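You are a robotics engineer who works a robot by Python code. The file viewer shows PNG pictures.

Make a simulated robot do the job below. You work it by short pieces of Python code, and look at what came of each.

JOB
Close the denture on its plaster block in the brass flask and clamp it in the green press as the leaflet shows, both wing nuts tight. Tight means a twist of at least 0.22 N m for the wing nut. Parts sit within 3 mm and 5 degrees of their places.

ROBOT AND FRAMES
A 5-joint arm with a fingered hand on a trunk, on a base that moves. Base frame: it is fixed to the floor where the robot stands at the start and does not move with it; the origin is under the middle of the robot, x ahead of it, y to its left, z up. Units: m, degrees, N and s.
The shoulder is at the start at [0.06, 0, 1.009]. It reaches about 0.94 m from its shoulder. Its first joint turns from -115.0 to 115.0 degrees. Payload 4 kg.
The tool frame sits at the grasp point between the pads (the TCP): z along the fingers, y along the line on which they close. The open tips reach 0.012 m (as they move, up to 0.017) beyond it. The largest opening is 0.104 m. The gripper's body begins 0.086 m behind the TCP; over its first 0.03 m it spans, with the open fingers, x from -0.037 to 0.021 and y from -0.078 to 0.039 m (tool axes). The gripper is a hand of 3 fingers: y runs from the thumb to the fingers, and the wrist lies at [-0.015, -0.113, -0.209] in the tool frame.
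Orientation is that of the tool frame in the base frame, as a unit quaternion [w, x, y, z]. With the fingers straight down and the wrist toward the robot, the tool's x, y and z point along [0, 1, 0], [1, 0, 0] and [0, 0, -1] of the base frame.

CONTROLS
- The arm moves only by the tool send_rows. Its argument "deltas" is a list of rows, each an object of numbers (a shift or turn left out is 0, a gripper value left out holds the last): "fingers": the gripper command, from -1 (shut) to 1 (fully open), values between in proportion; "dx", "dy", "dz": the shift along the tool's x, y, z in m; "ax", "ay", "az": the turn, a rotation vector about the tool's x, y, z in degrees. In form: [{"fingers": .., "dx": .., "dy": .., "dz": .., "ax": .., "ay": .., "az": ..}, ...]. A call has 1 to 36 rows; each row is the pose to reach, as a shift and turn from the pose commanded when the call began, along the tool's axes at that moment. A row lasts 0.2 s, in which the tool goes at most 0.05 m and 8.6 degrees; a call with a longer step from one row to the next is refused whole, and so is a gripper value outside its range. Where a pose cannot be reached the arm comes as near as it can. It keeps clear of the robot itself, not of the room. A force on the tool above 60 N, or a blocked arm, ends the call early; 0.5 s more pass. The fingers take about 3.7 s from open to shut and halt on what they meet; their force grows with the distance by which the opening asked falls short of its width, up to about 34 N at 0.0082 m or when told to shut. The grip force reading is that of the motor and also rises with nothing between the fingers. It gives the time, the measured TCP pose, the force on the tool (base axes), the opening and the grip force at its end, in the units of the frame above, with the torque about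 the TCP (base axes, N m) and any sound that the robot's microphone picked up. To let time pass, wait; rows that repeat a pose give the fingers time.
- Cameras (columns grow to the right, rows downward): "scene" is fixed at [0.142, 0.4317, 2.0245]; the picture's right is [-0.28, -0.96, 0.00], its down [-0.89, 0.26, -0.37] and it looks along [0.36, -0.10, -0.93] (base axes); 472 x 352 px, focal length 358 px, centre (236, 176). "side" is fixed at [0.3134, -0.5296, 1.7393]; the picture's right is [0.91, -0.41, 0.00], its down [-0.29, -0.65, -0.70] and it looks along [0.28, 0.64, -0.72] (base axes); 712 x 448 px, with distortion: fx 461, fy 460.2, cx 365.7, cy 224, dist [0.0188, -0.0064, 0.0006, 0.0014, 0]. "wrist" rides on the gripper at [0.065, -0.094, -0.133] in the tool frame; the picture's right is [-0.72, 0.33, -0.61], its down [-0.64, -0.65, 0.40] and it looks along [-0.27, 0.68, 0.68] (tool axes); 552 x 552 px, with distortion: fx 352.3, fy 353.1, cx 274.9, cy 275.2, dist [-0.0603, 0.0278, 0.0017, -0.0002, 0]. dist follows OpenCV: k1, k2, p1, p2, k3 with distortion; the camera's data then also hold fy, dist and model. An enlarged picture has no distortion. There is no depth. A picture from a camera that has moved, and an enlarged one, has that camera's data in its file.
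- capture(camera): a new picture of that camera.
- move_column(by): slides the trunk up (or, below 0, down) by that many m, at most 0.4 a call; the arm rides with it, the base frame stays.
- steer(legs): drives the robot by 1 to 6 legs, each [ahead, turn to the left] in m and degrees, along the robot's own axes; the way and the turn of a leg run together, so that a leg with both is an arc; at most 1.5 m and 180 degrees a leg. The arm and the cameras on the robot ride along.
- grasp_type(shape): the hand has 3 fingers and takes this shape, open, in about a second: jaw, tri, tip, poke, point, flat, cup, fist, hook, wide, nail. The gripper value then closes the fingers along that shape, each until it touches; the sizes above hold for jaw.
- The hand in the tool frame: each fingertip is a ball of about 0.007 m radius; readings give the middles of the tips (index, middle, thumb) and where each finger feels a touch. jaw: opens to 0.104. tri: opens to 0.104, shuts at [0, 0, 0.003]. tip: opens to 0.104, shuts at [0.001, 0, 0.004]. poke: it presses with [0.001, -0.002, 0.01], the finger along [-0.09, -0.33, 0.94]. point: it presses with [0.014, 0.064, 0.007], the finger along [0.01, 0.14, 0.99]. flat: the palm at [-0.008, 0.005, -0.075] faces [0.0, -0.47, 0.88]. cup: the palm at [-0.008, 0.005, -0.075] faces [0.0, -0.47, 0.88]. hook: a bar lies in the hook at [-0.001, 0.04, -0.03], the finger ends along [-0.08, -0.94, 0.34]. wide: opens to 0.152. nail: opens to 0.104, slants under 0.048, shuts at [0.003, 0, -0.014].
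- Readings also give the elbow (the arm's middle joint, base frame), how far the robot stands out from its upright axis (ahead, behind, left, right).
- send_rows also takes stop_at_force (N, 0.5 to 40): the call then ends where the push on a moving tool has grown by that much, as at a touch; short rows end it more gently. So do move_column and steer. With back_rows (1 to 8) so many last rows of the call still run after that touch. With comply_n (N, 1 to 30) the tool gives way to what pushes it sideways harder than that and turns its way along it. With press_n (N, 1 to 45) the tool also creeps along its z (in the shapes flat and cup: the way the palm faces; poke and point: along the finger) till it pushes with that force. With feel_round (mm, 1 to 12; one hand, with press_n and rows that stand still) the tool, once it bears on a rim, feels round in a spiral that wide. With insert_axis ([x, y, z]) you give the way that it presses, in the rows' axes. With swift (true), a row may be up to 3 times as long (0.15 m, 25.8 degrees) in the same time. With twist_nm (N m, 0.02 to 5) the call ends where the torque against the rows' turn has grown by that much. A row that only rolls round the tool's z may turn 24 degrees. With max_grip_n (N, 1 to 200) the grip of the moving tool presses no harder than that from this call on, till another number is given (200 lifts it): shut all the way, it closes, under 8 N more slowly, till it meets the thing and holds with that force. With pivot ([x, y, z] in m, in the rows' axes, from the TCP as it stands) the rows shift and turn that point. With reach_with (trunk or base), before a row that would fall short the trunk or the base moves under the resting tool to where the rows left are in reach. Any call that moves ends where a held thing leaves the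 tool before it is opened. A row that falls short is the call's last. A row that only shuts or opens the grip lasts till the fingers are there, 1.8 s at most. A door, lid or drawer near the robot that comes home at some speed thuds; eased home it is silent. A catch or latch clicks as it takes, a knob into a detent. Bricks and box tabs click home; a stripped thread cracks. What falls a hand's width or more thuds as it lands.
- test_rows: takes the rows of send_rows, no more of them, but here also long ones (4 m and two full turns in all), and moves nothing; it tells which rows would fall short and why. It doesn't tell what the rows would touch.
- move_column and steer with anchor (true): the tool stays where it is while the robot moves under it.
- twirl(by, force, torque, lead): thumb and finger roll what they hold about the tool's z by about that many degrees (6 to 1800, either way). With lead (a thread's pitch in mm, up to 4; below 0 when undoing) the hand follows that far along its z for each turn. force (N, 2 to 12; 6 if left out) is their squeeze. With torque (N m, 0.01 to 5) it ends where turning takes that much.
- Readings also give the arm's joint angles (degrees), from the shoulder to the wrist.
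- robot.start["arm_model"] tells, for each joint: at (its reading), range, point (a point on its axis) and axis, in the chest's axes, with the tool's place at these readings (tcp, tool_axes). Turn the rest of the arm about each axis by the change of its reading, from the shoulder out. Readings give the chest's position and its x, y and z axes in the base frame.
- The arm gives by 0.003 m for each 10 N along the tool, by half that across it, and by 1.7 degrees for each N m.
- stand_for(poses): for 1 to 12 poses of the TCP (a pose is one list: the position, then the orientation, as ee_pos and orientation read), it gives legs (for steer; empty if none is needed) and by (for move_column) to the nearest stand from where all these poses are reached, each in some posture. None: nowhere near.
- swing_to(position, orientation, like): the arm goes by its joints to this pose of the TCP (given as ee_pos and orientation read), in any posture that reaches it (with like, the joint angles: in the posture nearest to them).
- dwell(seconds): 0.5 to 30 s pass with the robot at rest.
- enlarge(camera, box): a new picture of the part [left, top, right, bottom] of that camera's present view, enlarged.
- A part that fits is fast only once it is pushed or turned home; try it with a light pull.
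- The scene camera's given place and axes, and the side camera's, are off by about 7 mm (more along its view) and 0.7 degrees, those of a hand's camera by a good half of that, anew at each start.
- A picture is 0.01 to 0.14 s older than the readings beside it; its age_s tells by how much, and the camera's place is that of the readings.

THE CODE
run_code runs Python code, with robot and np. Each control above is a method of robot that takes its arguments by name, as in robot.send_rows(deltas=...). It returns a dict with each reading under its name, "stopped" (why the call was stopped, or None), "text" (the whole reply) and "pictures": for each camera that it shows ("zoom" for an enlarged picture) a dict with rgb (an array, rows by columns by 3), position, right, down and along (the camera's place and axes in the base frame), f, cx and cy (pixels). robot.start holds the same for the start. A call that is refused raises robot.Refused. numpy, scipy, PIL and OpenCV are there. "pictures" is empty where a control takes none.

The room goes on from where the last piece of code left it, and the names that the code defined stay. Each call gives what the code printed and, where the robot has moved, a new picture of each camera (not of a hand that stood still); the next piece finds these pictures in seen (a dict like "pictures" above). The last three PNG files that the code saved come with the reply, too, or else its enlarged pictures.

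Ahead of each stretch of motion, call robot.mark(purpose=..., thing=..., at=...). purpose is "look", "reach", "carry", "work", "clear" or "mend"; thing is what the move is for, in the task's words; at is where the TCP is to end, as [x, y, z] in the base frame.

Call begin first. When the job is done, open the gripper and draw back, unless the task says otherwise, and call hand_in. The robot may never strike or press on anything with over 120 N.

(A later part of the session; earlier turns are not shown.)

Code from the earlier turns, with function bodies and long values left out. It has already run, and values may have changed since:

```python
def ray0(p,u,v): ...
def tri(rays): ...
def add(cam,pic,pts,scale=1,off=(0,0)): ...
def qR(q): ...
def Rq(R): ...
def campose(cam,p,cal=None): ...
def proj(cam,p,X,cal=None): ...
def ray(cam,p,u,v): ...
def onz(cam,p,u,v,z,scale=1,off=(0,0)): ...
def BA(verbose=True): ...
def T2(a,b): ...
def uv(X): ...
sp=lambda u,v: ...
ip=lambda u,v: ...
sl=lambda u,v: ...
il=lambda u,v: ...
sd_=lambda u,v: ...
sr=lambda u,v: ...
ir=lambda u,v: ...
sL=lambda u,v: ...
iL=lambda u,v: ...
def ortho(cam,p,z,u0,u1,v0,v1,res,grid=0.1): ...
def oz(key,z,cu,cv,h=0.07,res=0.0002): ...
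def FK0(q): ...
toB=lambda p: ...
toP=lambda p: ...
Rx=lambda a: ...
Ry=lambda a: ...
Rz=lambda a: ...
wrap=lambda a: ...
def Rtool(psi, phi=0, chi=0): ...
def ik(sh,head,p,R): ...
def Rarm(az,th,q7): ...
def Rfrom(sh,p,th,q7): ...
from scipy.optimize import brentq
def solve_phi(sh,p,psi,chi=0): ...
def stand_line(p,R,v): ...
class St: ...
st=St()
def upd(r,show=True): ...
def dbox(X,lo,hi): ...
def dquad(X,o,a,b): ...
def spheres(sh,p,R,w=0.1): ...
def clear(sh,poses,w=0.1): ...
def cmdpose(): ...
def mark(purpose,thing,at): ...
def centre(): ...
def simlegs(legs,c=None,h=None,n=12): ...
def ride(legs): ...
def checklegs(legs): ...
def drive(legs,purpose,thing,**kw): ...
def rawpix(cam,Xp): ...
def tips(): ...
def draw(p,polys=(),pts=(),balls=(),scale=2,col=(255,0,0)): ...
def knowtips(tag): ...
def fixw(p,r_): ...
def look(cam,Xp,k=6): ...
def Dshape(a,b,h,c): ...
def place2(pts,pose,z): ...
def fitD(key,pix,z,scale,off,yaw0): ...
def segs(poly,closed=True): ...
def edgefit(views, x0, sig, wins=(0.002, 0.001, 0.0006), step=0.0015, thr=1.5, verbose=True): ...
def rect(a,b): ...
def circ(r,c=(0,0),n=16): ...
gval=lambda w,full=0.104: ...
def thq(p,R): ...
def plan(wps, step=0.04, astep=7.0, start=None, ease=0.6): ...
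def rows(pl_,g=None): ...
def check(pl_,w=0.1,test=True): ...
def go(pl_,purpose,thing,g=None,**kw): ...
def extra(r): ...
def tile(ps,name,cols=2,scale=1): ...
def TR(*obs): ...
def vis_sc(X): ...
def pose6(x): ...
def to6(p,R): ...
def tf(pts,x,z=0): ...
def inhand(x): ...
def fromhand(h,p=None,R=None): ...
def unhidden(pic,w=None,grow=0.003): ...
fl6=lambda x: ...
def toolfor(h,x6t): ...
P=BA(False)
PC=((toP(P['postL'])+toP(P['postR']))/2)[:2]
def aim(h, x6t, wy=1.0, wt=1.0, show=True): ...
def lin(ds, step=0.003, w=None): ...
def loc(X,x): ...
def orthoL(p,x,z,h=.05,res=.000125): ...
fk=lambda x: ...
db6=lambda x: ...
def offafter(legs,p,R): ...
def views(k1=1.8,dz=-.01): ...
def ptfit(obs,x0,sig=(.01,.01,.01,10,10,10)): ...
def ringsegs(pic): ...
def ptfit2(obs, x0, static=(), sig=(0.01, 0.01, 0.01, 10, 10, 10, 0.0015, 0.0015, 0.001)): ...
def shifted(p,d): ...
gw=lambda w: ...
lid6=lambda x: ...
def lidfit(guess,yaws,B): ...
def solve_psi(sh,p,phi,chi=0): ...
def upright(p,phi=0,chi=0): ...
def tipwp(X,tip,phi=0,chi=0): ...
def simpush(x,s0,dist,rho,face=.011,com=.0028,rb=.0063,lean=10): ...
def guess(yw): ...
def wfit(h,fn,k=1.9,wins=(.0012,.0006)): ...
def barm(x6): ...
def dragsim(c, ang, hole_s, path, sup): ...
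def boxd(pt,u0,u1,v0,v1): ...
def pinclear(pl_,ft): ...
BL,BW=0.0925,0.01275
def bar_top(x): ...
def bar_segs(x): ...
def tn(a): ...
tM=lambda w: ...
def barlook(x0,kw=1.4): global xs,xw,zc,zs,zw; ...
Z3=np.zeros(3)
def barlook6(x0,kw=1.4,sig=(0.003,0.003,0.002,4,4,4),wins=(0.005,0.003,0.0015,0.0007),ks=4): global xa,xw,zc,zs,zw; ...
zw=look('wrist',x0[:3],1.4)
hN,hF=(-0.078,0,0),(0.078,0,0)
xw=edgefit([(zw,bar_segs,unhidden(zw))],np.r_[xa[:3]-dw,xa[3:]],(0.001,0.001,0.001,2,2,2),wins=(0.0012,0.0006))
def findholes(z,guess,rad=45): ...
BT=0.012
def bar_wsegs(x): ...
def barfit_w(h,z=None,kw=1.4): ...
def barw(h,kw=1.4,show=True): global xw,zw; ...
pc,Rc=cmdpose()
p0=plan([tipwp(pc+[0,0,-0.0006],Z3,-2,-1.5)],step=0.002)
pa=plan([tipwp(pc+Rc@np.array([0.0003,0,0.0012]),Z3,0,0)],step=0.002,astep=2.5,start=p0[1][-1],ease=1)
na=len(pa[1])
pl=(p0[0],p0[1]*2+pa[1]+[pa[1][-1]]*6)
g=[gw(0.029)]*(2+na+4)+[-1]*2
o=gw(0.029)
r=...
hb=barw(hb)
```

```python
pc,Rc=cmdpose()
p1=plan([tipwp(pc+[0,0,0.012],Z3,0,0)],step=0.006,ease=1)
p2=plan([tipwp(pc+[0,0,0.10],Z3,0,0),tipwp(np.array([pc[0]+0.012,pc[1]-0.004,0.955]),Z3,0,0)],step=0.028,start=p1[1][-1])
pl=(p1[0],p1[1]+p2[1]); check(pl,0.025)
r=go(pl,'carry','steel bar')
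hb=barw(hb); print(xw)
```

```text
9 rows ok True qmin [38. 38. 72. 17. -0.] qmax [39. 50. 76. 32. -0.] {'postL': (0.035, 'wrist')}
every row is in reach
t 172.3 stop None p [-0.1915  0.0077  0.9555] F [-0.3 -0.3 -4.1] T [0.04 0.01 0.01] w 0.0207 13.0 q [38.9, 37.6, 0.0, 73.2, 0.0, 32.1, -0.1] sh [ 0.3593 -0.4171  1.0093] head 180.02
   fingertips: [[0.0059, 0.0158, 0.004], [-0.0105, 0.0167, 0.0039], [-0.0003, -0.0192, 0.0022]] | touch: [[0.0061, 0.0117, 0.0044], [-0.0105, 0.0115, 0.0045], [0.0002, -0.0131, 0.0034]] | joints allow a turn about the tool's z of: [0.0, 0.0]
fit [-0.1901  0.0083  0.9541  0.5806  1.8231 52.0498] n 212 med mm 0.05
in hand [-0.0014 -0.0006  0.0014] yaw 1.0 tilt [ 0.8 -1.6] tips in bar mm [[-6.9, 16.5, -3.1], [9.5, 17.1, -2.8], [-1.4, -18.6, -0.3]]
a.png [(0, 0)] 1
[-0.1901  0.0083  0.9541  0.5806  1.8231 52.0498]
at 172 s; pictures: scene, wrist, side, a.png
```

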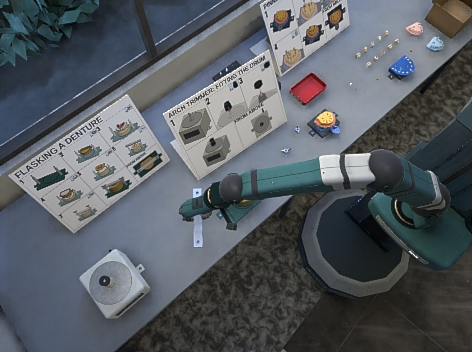

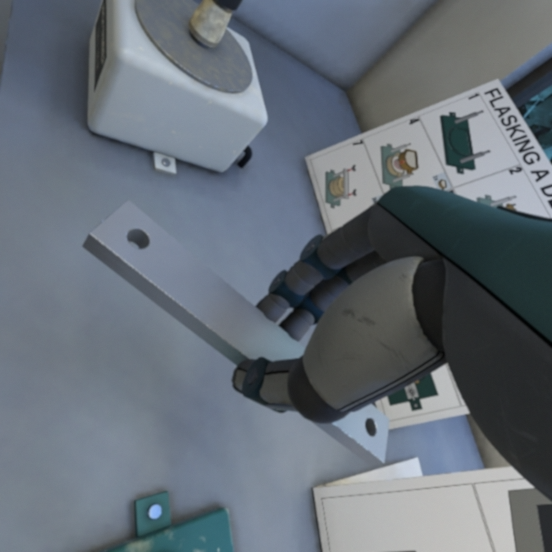

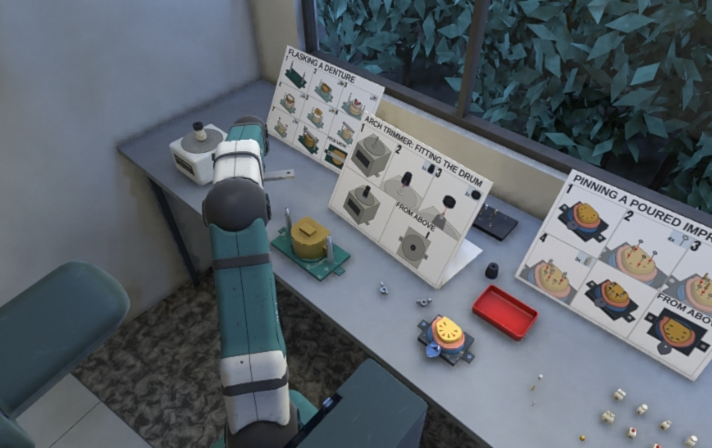

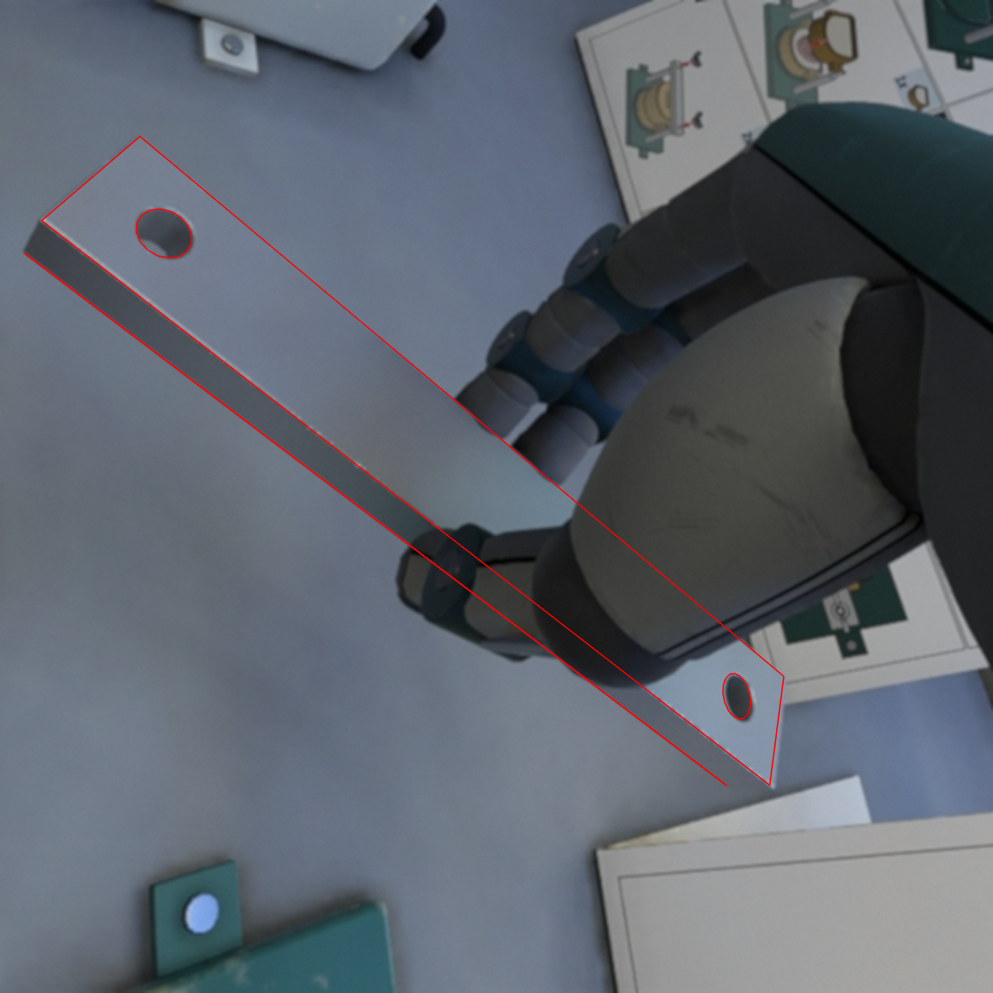

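```python
hb_true=(np.array([-0.0013,-0.0008,0.0005]),Rz(-0.7)@np.diag([-1.,1,-1]))
print(np.degrees(np.arcsin(hb_true[1][1,0])))
PCb=(toP(P['postL'])+toP(P['postR']))/2; print(PCb,PC)
pT,RT=toolfor(hb_true,np.r_[PCb[:2],0.95,0,0,0.04])
L=brentq(lambda L:offafter([[L,0]],pT,RT),0.2,0.6); print(L,pT)
e=ride([[L,0]])[-1]; shift=e[0]-st.sh
pRel=pT-shift; print(pRel)
pl=plan([tipwp(np.array([0.09,-0.005,0.958]),Z3,0,0),tipwp(pRel,Z3,0,0)],step=0.042,astep=6); check(pl,0.025)
r=go(pl,'carry','steel bar')
hb=barw(hb); print(xw)
```

```text
0.7
[-0.0036  0.002   0.9109] [-0.0036  0.002 ]
0.35392951583704824 [-0.0049  0.0029  0.9505]
[0.349  0.003  0.9505]
14 rows ok True qmin [40. -6. 79. 15. -0.] qmax [ 91.  34. 134.  30.   0.] {'postL': (0.034, 'thumb'), 'postR': (0.034, 'fing')}
every row is in reach
t 175.6 stop None p [0.348  0.003  0.9504] F [-0.7  0.4 -4.5] T [-0.01  0.02 -0.02] w 0.0208 13.3 q [90.7, -5.5, 0.0, 134.0, 0.0, 14.3, 0.3] sh [ 0.3584 -0.417   1.0092] head 180.02
   fingertips: [[0.0059, 0.0158, 0.004], [-0.0105, 0.0167, 0.0039], [-0.0003, -0.0192, 0.0022]] | touch: [[0.0058, 0.0113, 0.0051], [-0.0109, 0.0124, 0.0041], [-0.0001, -0.0137, 0.0026]] | joints allow a turn about the tool's z of: [0.0, 0.0]
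fit [0.3492 0.0027 0.9486 1.5658 1.7468 0.5003] n 217 med mm 0.06
in hand [-0.0012 -0.0003  0.0018] yaw 1.4 tilt [ 1.6 -1.3] tips in bar mm [[-6.7, 16.2, -2.7], [9.7, 16.7, -2.2], [-1.4, -18.9, 0.0]]
a.png [(0, 0)] 1
[0.3492 0.0027 0.9486 1.5658 1.7468 0.5003]
at 176 s; pictures: scene, wrist, side, a.png
```

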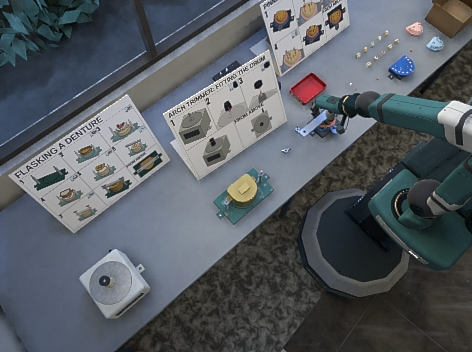

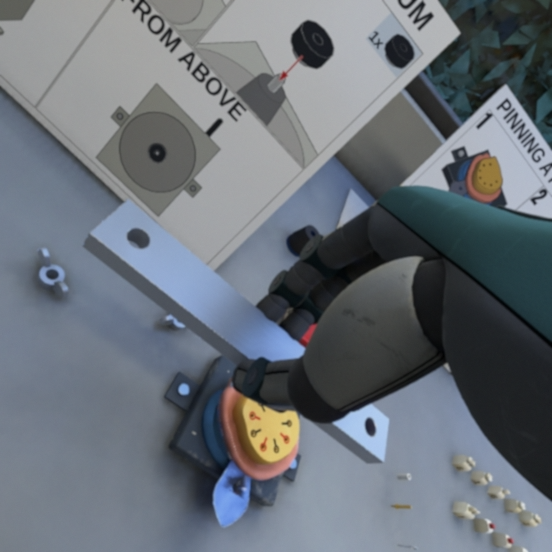

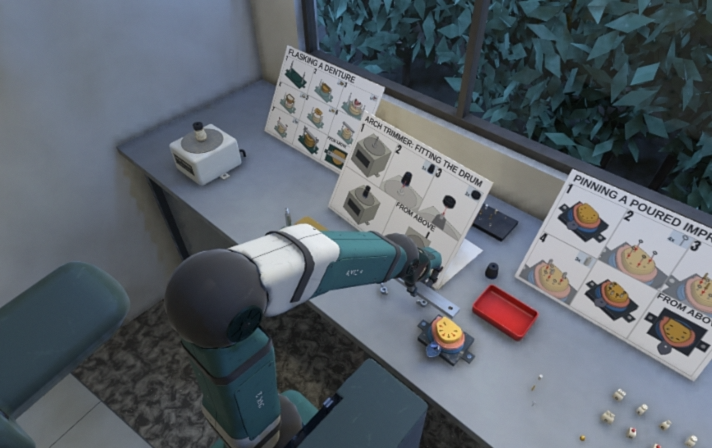

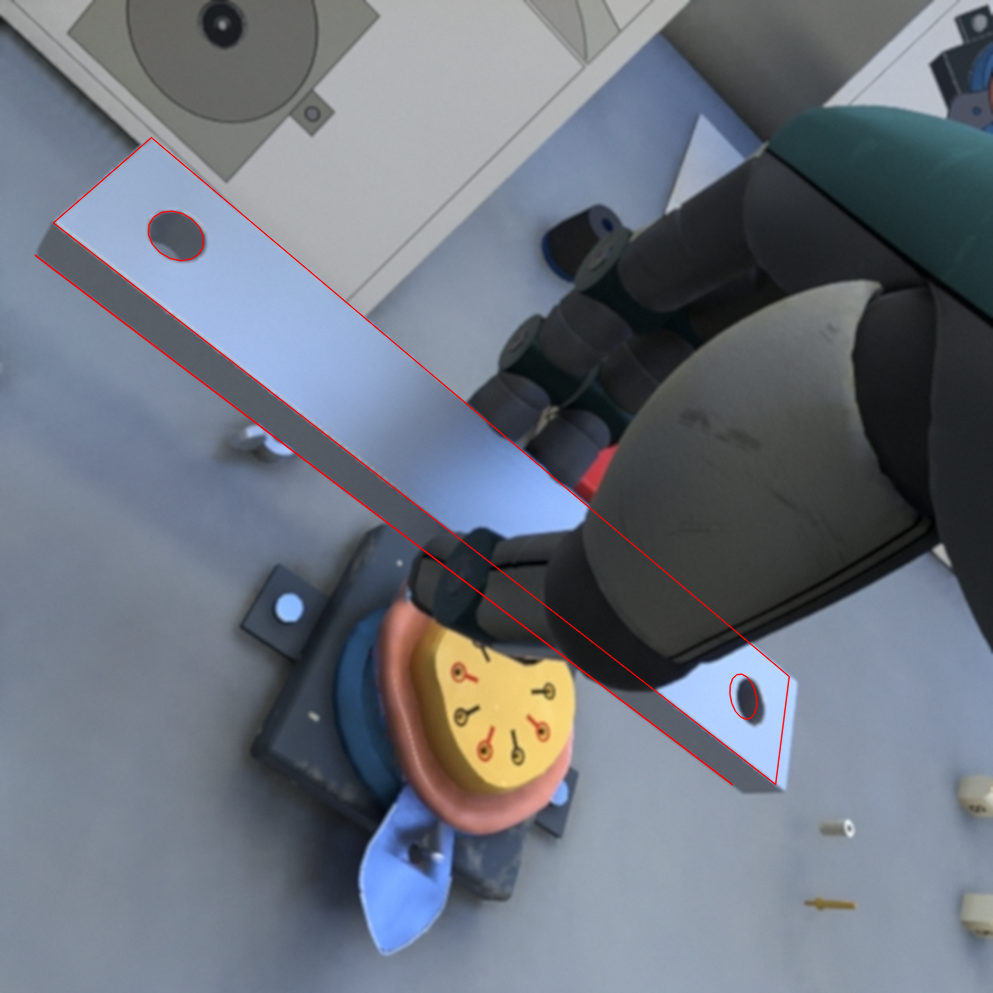

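```python
def keepw(x):
    p_,R_=pose6(x)
    return lambda X:(lambda s:(s<-0.018)|(s>0.070))((X-p_)@R_[:,0])
def barw(h,kw=1.4,show=True):
    global zw,xw
    x0=np.array(fromhand(h)); zw=look('wrist',x0[:3],kw)
    xw=edgefit([(zw,bar_wsegs,keepw(x0))],x0,(0.002,0.002,0.002,3,3,3),wins=(0.0025,0.0012,0.0006),thr=0.8)
    h2=inhand(xw)
    print('in hand',h2[0].round(4),'yaw',np.degrees(np.arcsin(h2[1][1,0])).round(2),'tilt',np.degrees(np.arcsin(h2[1][2,:2])).round(2),'tips in bar mm',(((np.array(st.r['fingertips'])-h2[0])@h2[1])*1000).round(1).tolist())
    if show: tile([draw(zw,polys=bar_top(xw)+[tf(np.array([[-BL,-BW],[BL,-BW]]),xw,-BT)],scale=1.8)],'a.png',1)
    return h2
hb=barw(hb_true,show=False); print(xw)
zs=look('side',xw[:3]+[0.03,0,0],5); zc=look('scene',xw[:3]-[0.02,0,0],6)
xf=edgefit([(z,bar_segs,unhidden(z,grow=0)) for z in (zs,zc)],xw,(0.002,0.002,0.002,0.3,1,1),wins=(0.002,0.0012,0.0007))
print('fixed cams: in hand',inhand(xf)[0],np.degrees(np.arcsin(inhand(xf)[1][1,0])),cmdpose()[0])
tile([draw(zw,polys=bar_top(xw),scale=1.8),draw(zc,polys=bar_top(xf),scale=1.8),draw(zs,polys=bar_top(xf),scale=1.3)],'a.png',2)
```

```text
fit [ 0.3492  0.0019  0.9497  1.3493  0.7267 -0.1428] n 254 med mm 0.07
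in hand [-0.0013 -0.001   0.0007] yaw 0.74 tilt [ 0.55 -1.06] tips in bar mm [[-6.9, 16.9, -3.7], [9.5, 17.6, -3.4], [-1.2, -18.2, -1.2]]
[ 0.3492  0.0019  0.9497  1.3493  0.7267 -0.1428]
fit [ 0.3491  0.002   0.949   1.7946  0.4387 -0.1315] n 326 med mm 0.12
fixed cams: in hand [-0.0011 -0.001   0.0014] 0.747928306795844 [0.3493 0.0031 0.9507]
a.png [(0, 0), (993, 0), (0, 993)] 1
at 176 s; pictures: scene, wrist, side, a.png
```

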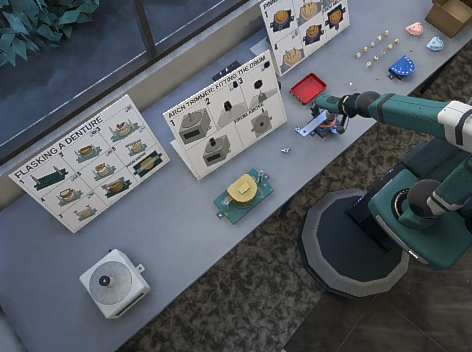

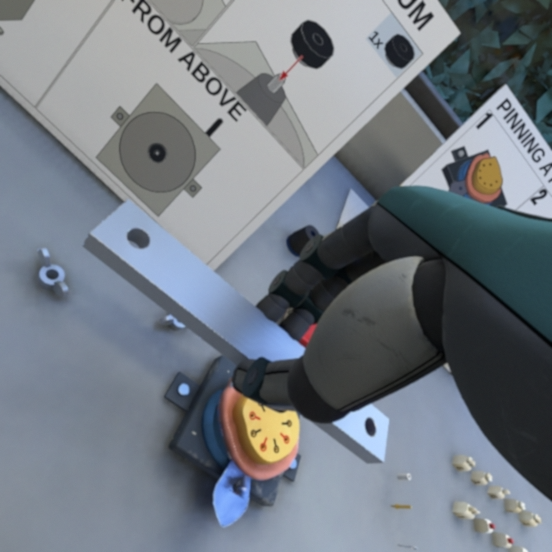

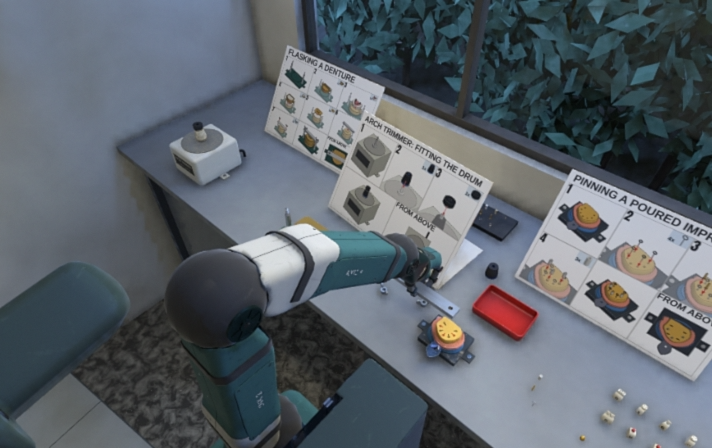

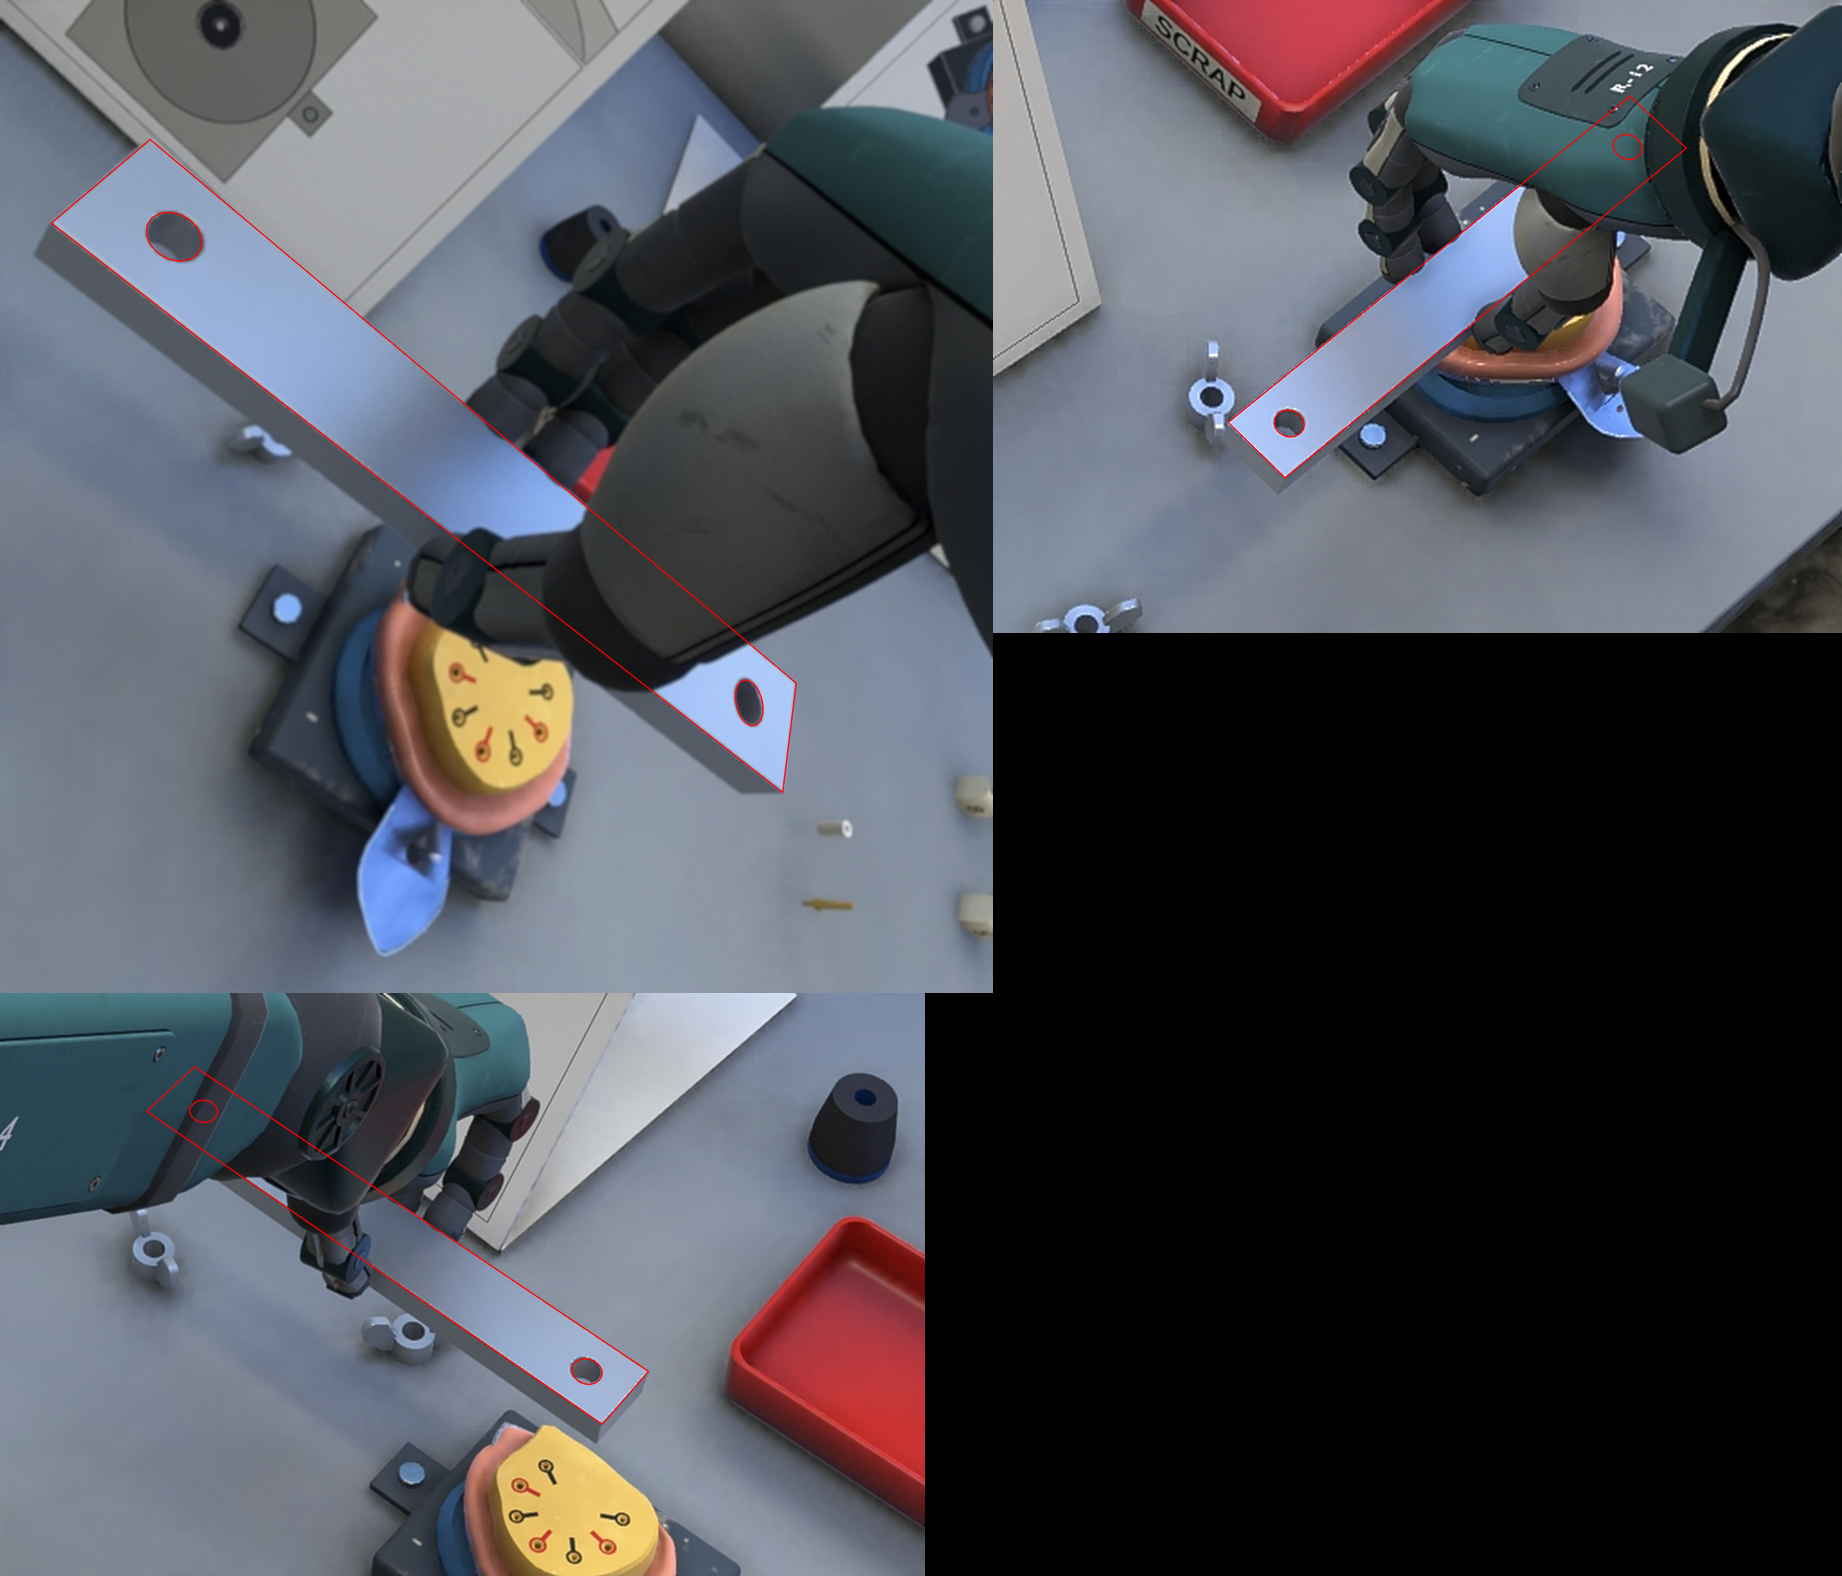

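```python
r=drive([[0.348,0]],'carry','steel bar'); extra(r)
hb=barw(hb,show=False); print(xw)
def barstud():
    global zs,zc,zs2,xf
    zs=look('side',xw[:3]+[0.0,0,-0.01],6); zc=look('scene',xw[:3]-[0.0,0,0.01],6)
    xf=edgefit([(z,bar_segs,unhidden(z,grow=0)) for z in (zs,zc)],xw,(0.002,0.002,0.002,0.3,1,1),wins=(0.002,0.0012,0.0007))
    print('fixed cams: in hand',inhand(xf)[0],np.degrees(np.arcsin(inhand(xf)[1][1,0])),cmdpose()[0])
    S=[toP(P['postL']),toP(P['postR'])]
    print('hole bottoms - stud tops mm (fixed)',((tf(np.array([hN,hF])-[0,0,BT],xf)-S)*1000).round(1).tolist(),'(wrist)',((tf(np.array([hN,hF])-[0,0,BT],xw)-S)*1000).round(1).tolist())
    tile([draw(zw,polys=bar_top(xw),pts=S,scale=1.8),draw(zc,polys=bar_top(xf),pts=S,scale=2),draw(zs,polys=bar_top(xf),pts=S,scale=1.4)],'a.png',2)
barstud()
```

```text
end sh [ 0.0104 -0.4172  1.0092] head 180.0 tcp [-0.      0.0029  0.9504] arm {} max v -0.417 leg 0.35 wall 0.92
t 177.9 stop None p [0.0113 0.0007 0.9502] F [ 1.1 -0.6 -4.8] T [ 0.04  0.01 -0.01] w 0.0208 13.0 q [90.8, -5.4, 0.0, 134.0, 0.0, 14.3, 0.1] sh [ 0.0226 -0.4191  1.0097] head 180.26
time: 177.9
   fingertips: [[0.006, 0.0173, 0.0043], [-0.0105, 0.0167, 0.0039], [0.0009, -0.0194, 0.0031]] | touch: [[0.0056, 0.0118, 0.0036], [-0.0113, 0.0122, 0.004], [0.0009, -0.0146, 0.0027]]
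fit [ 0.0126 -0.0004  0.9495  1.5075  0.378  -1.3611] n 257 med mm 0.06
in hand [-0.0013 -0.0011  0.0007] yaw -0.74 tilt [ 0.35 -1.4 ] tips in bar mm [[-7.5, 18.2, -4.1], [9.0, 17.8, -3.6], [-1.9, -18.4, -2.0]]
[ 0.0126 -0.0004  0.9495  1.5075  0.378  -1.3611]
fit [ 0.0108  0.0006  0.9495  1.2443  0.9384 -1.0332] n 324 med mm 0.11
fixed cams: in hand [ 0.0006 -0.0001  0.0007] -0.40453483227440606 [0.0105 0.0013 0.9501]
hole bottoms - stud tops mm (fixed) [[14.3, 0.2, 27.9], [14.2, -2.7, 25.3]] (wrist) [[16.2, -0.2, 27.2], [16.1, -4.0, 26.1]]
a.png [(0, 0), (993, 0), (0, 993)] 1
at 178 s; pictures: scene, wrist, side, a.png
```

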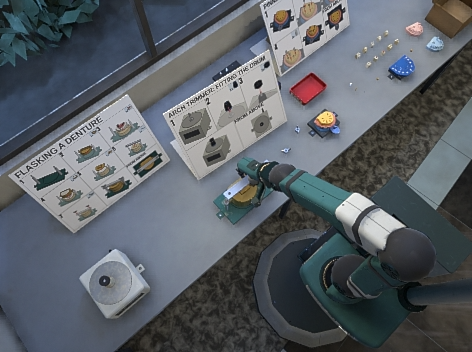

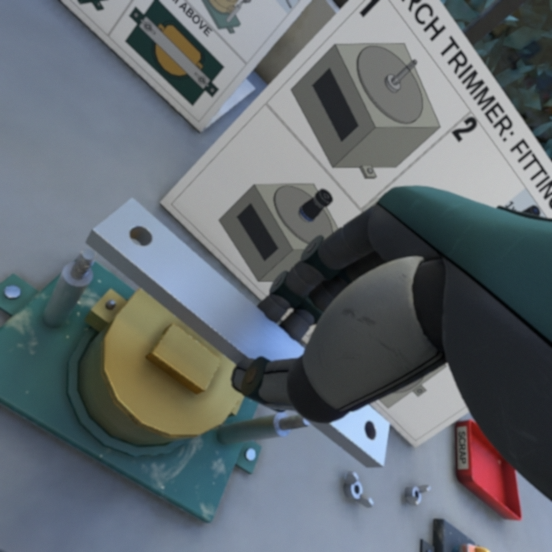

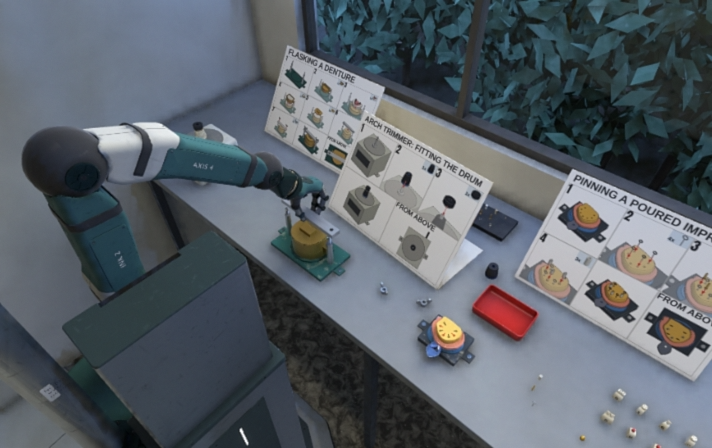

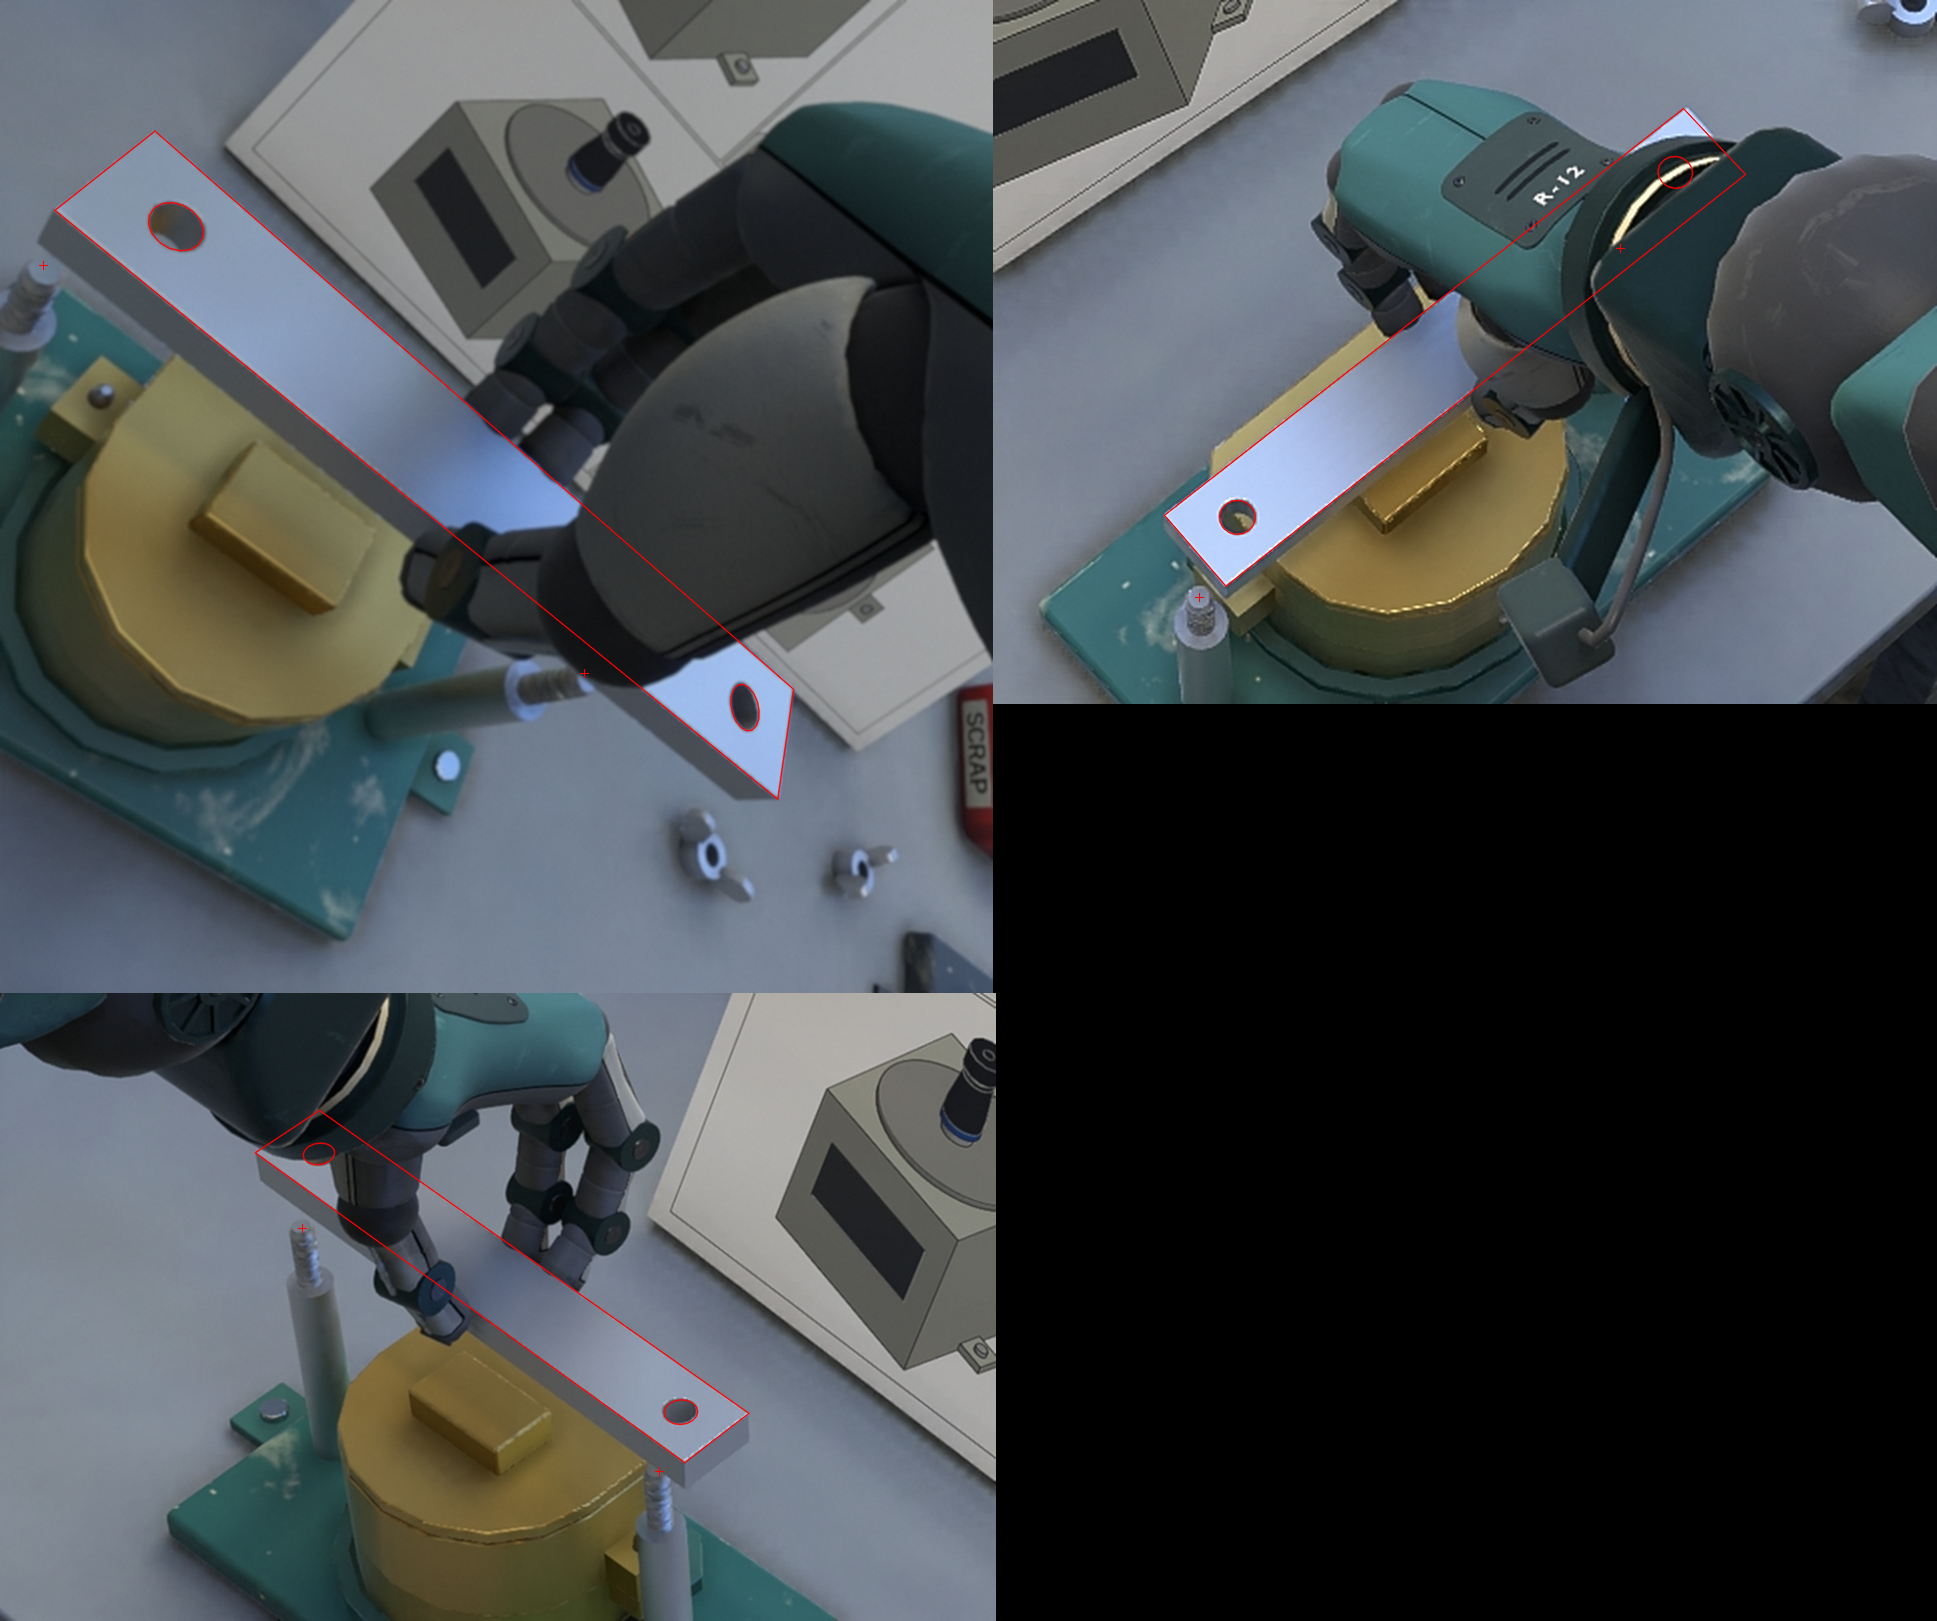

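```python
def hcmd(x):
    pc,Rc=cmdpose(); p_,R_=pose6(x); return Rc.T@(p_-pc),Rc.T@R_
hb=barw(hb,show=False); barstud()
xm=np.r_[xf[:3]*0.65+xw[:3]*0.35,(xf[3:]+xw[3:])/2]; xm[3]-=0.7
w=aim(hcmd(xm),np.r_[PCb[:2],0.926,0,0,0.04],wy=4)
pl=plan([w],step=0.009)
r=go(pl,'carry','steel bar')
hb=barw(hb,kw=1.3,show=False); barstud()
```

```text
fit [ 0.0126 -0.0004  0.9496  1.4456  0.4001 -1.3491] n 258 med mm 0.06
in hand [-0.0013 -0.0011  0.0006] yaw -0.72 tilt [ 0.37 -1.34] tips in bar mm [[-7.5, 18.2, -4.1], [9.0, 17.8, -3.6], [-1.9, -18.4, -2.0]]
fit [ 0.0108  0.0005  0.9495  1.2877  0.9565 -1.0153] n 330 med mm 0.11
fixed cams: in hand [ 0.0006 -0.0002  0.0007] -0.38616203953457606 [0.0105 0.0013 0.9501]
hole bottoms - stud tops mm (fixed) [[14.2, 0.2, 28.0], [14.2, -2.6, 25.3]] (wrist) [[16.2, -0.3, 27.3], [16.1, -4.0, 26.1]]
a.png [(0, 0), (993, 0), (0, 993)] 1
aim [-0.0046  0.0031  0.9266] left over deg [-0.04  1.25  0.05]
t 179.0 stop None p [-0.0034  0.0039  0.9281] F [-1.2 -0.1 -5.1] T [ 0.   -0.01  0.03] w 0.0207 12.6 q [88.9, -2.2, 0.0, 134.8, 0.0, 10.8, 0.7] sh [ 0.0222 -0.4186  1.0098] head 180.25
   fingertips: [[0.006, 0.0173, 0.0043], [-0.0105, 0.0167, 0.0039], [-0.0009, -0.0193, 0.0035]] | touch: [[0.0056, 0.0125, 0.0037], [-0.011, 0.0125, 0.0041], [0.0, -0.0137, 0.0029]] | joints allow a turn about the tool's z of: [0.0, 0.0]
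fit [-0.0017  0.0029  0.9274  0.5319  1.5478  1.8716] n 256 med mm 0.07
in hand [-0.0016 -0.001   0.0007] yaw 0.92 tilt [ 1.1  -0.98] tips in bar mm [[-7.3, 18.3, -4.1], [9.2, 17.5, -3.3], [-1.0, -18.3, -2.5]]
fit [-0.0032  0.0034  0.9268  0.5443  1.592   1.8225] n 331 med mm 0.13
fixed cams: in hand [-0.0001 -0.0004  0.0014] 0.8690611554864198 [-0.0046  0.0032  0.9267]
hole bottoms - stud tops mm (fixed) [[0.1, -0.9, 6.0], [-0.0, 4.0, 1.7]] (wrist) [[1.7, -1.5, 6.6], [1.5, 3.5, 2.5]]
a.png [(0, 0), (993, 0), (0, 993)] 1
at 179 s; pictures: scene, wrist, side, a.png
```

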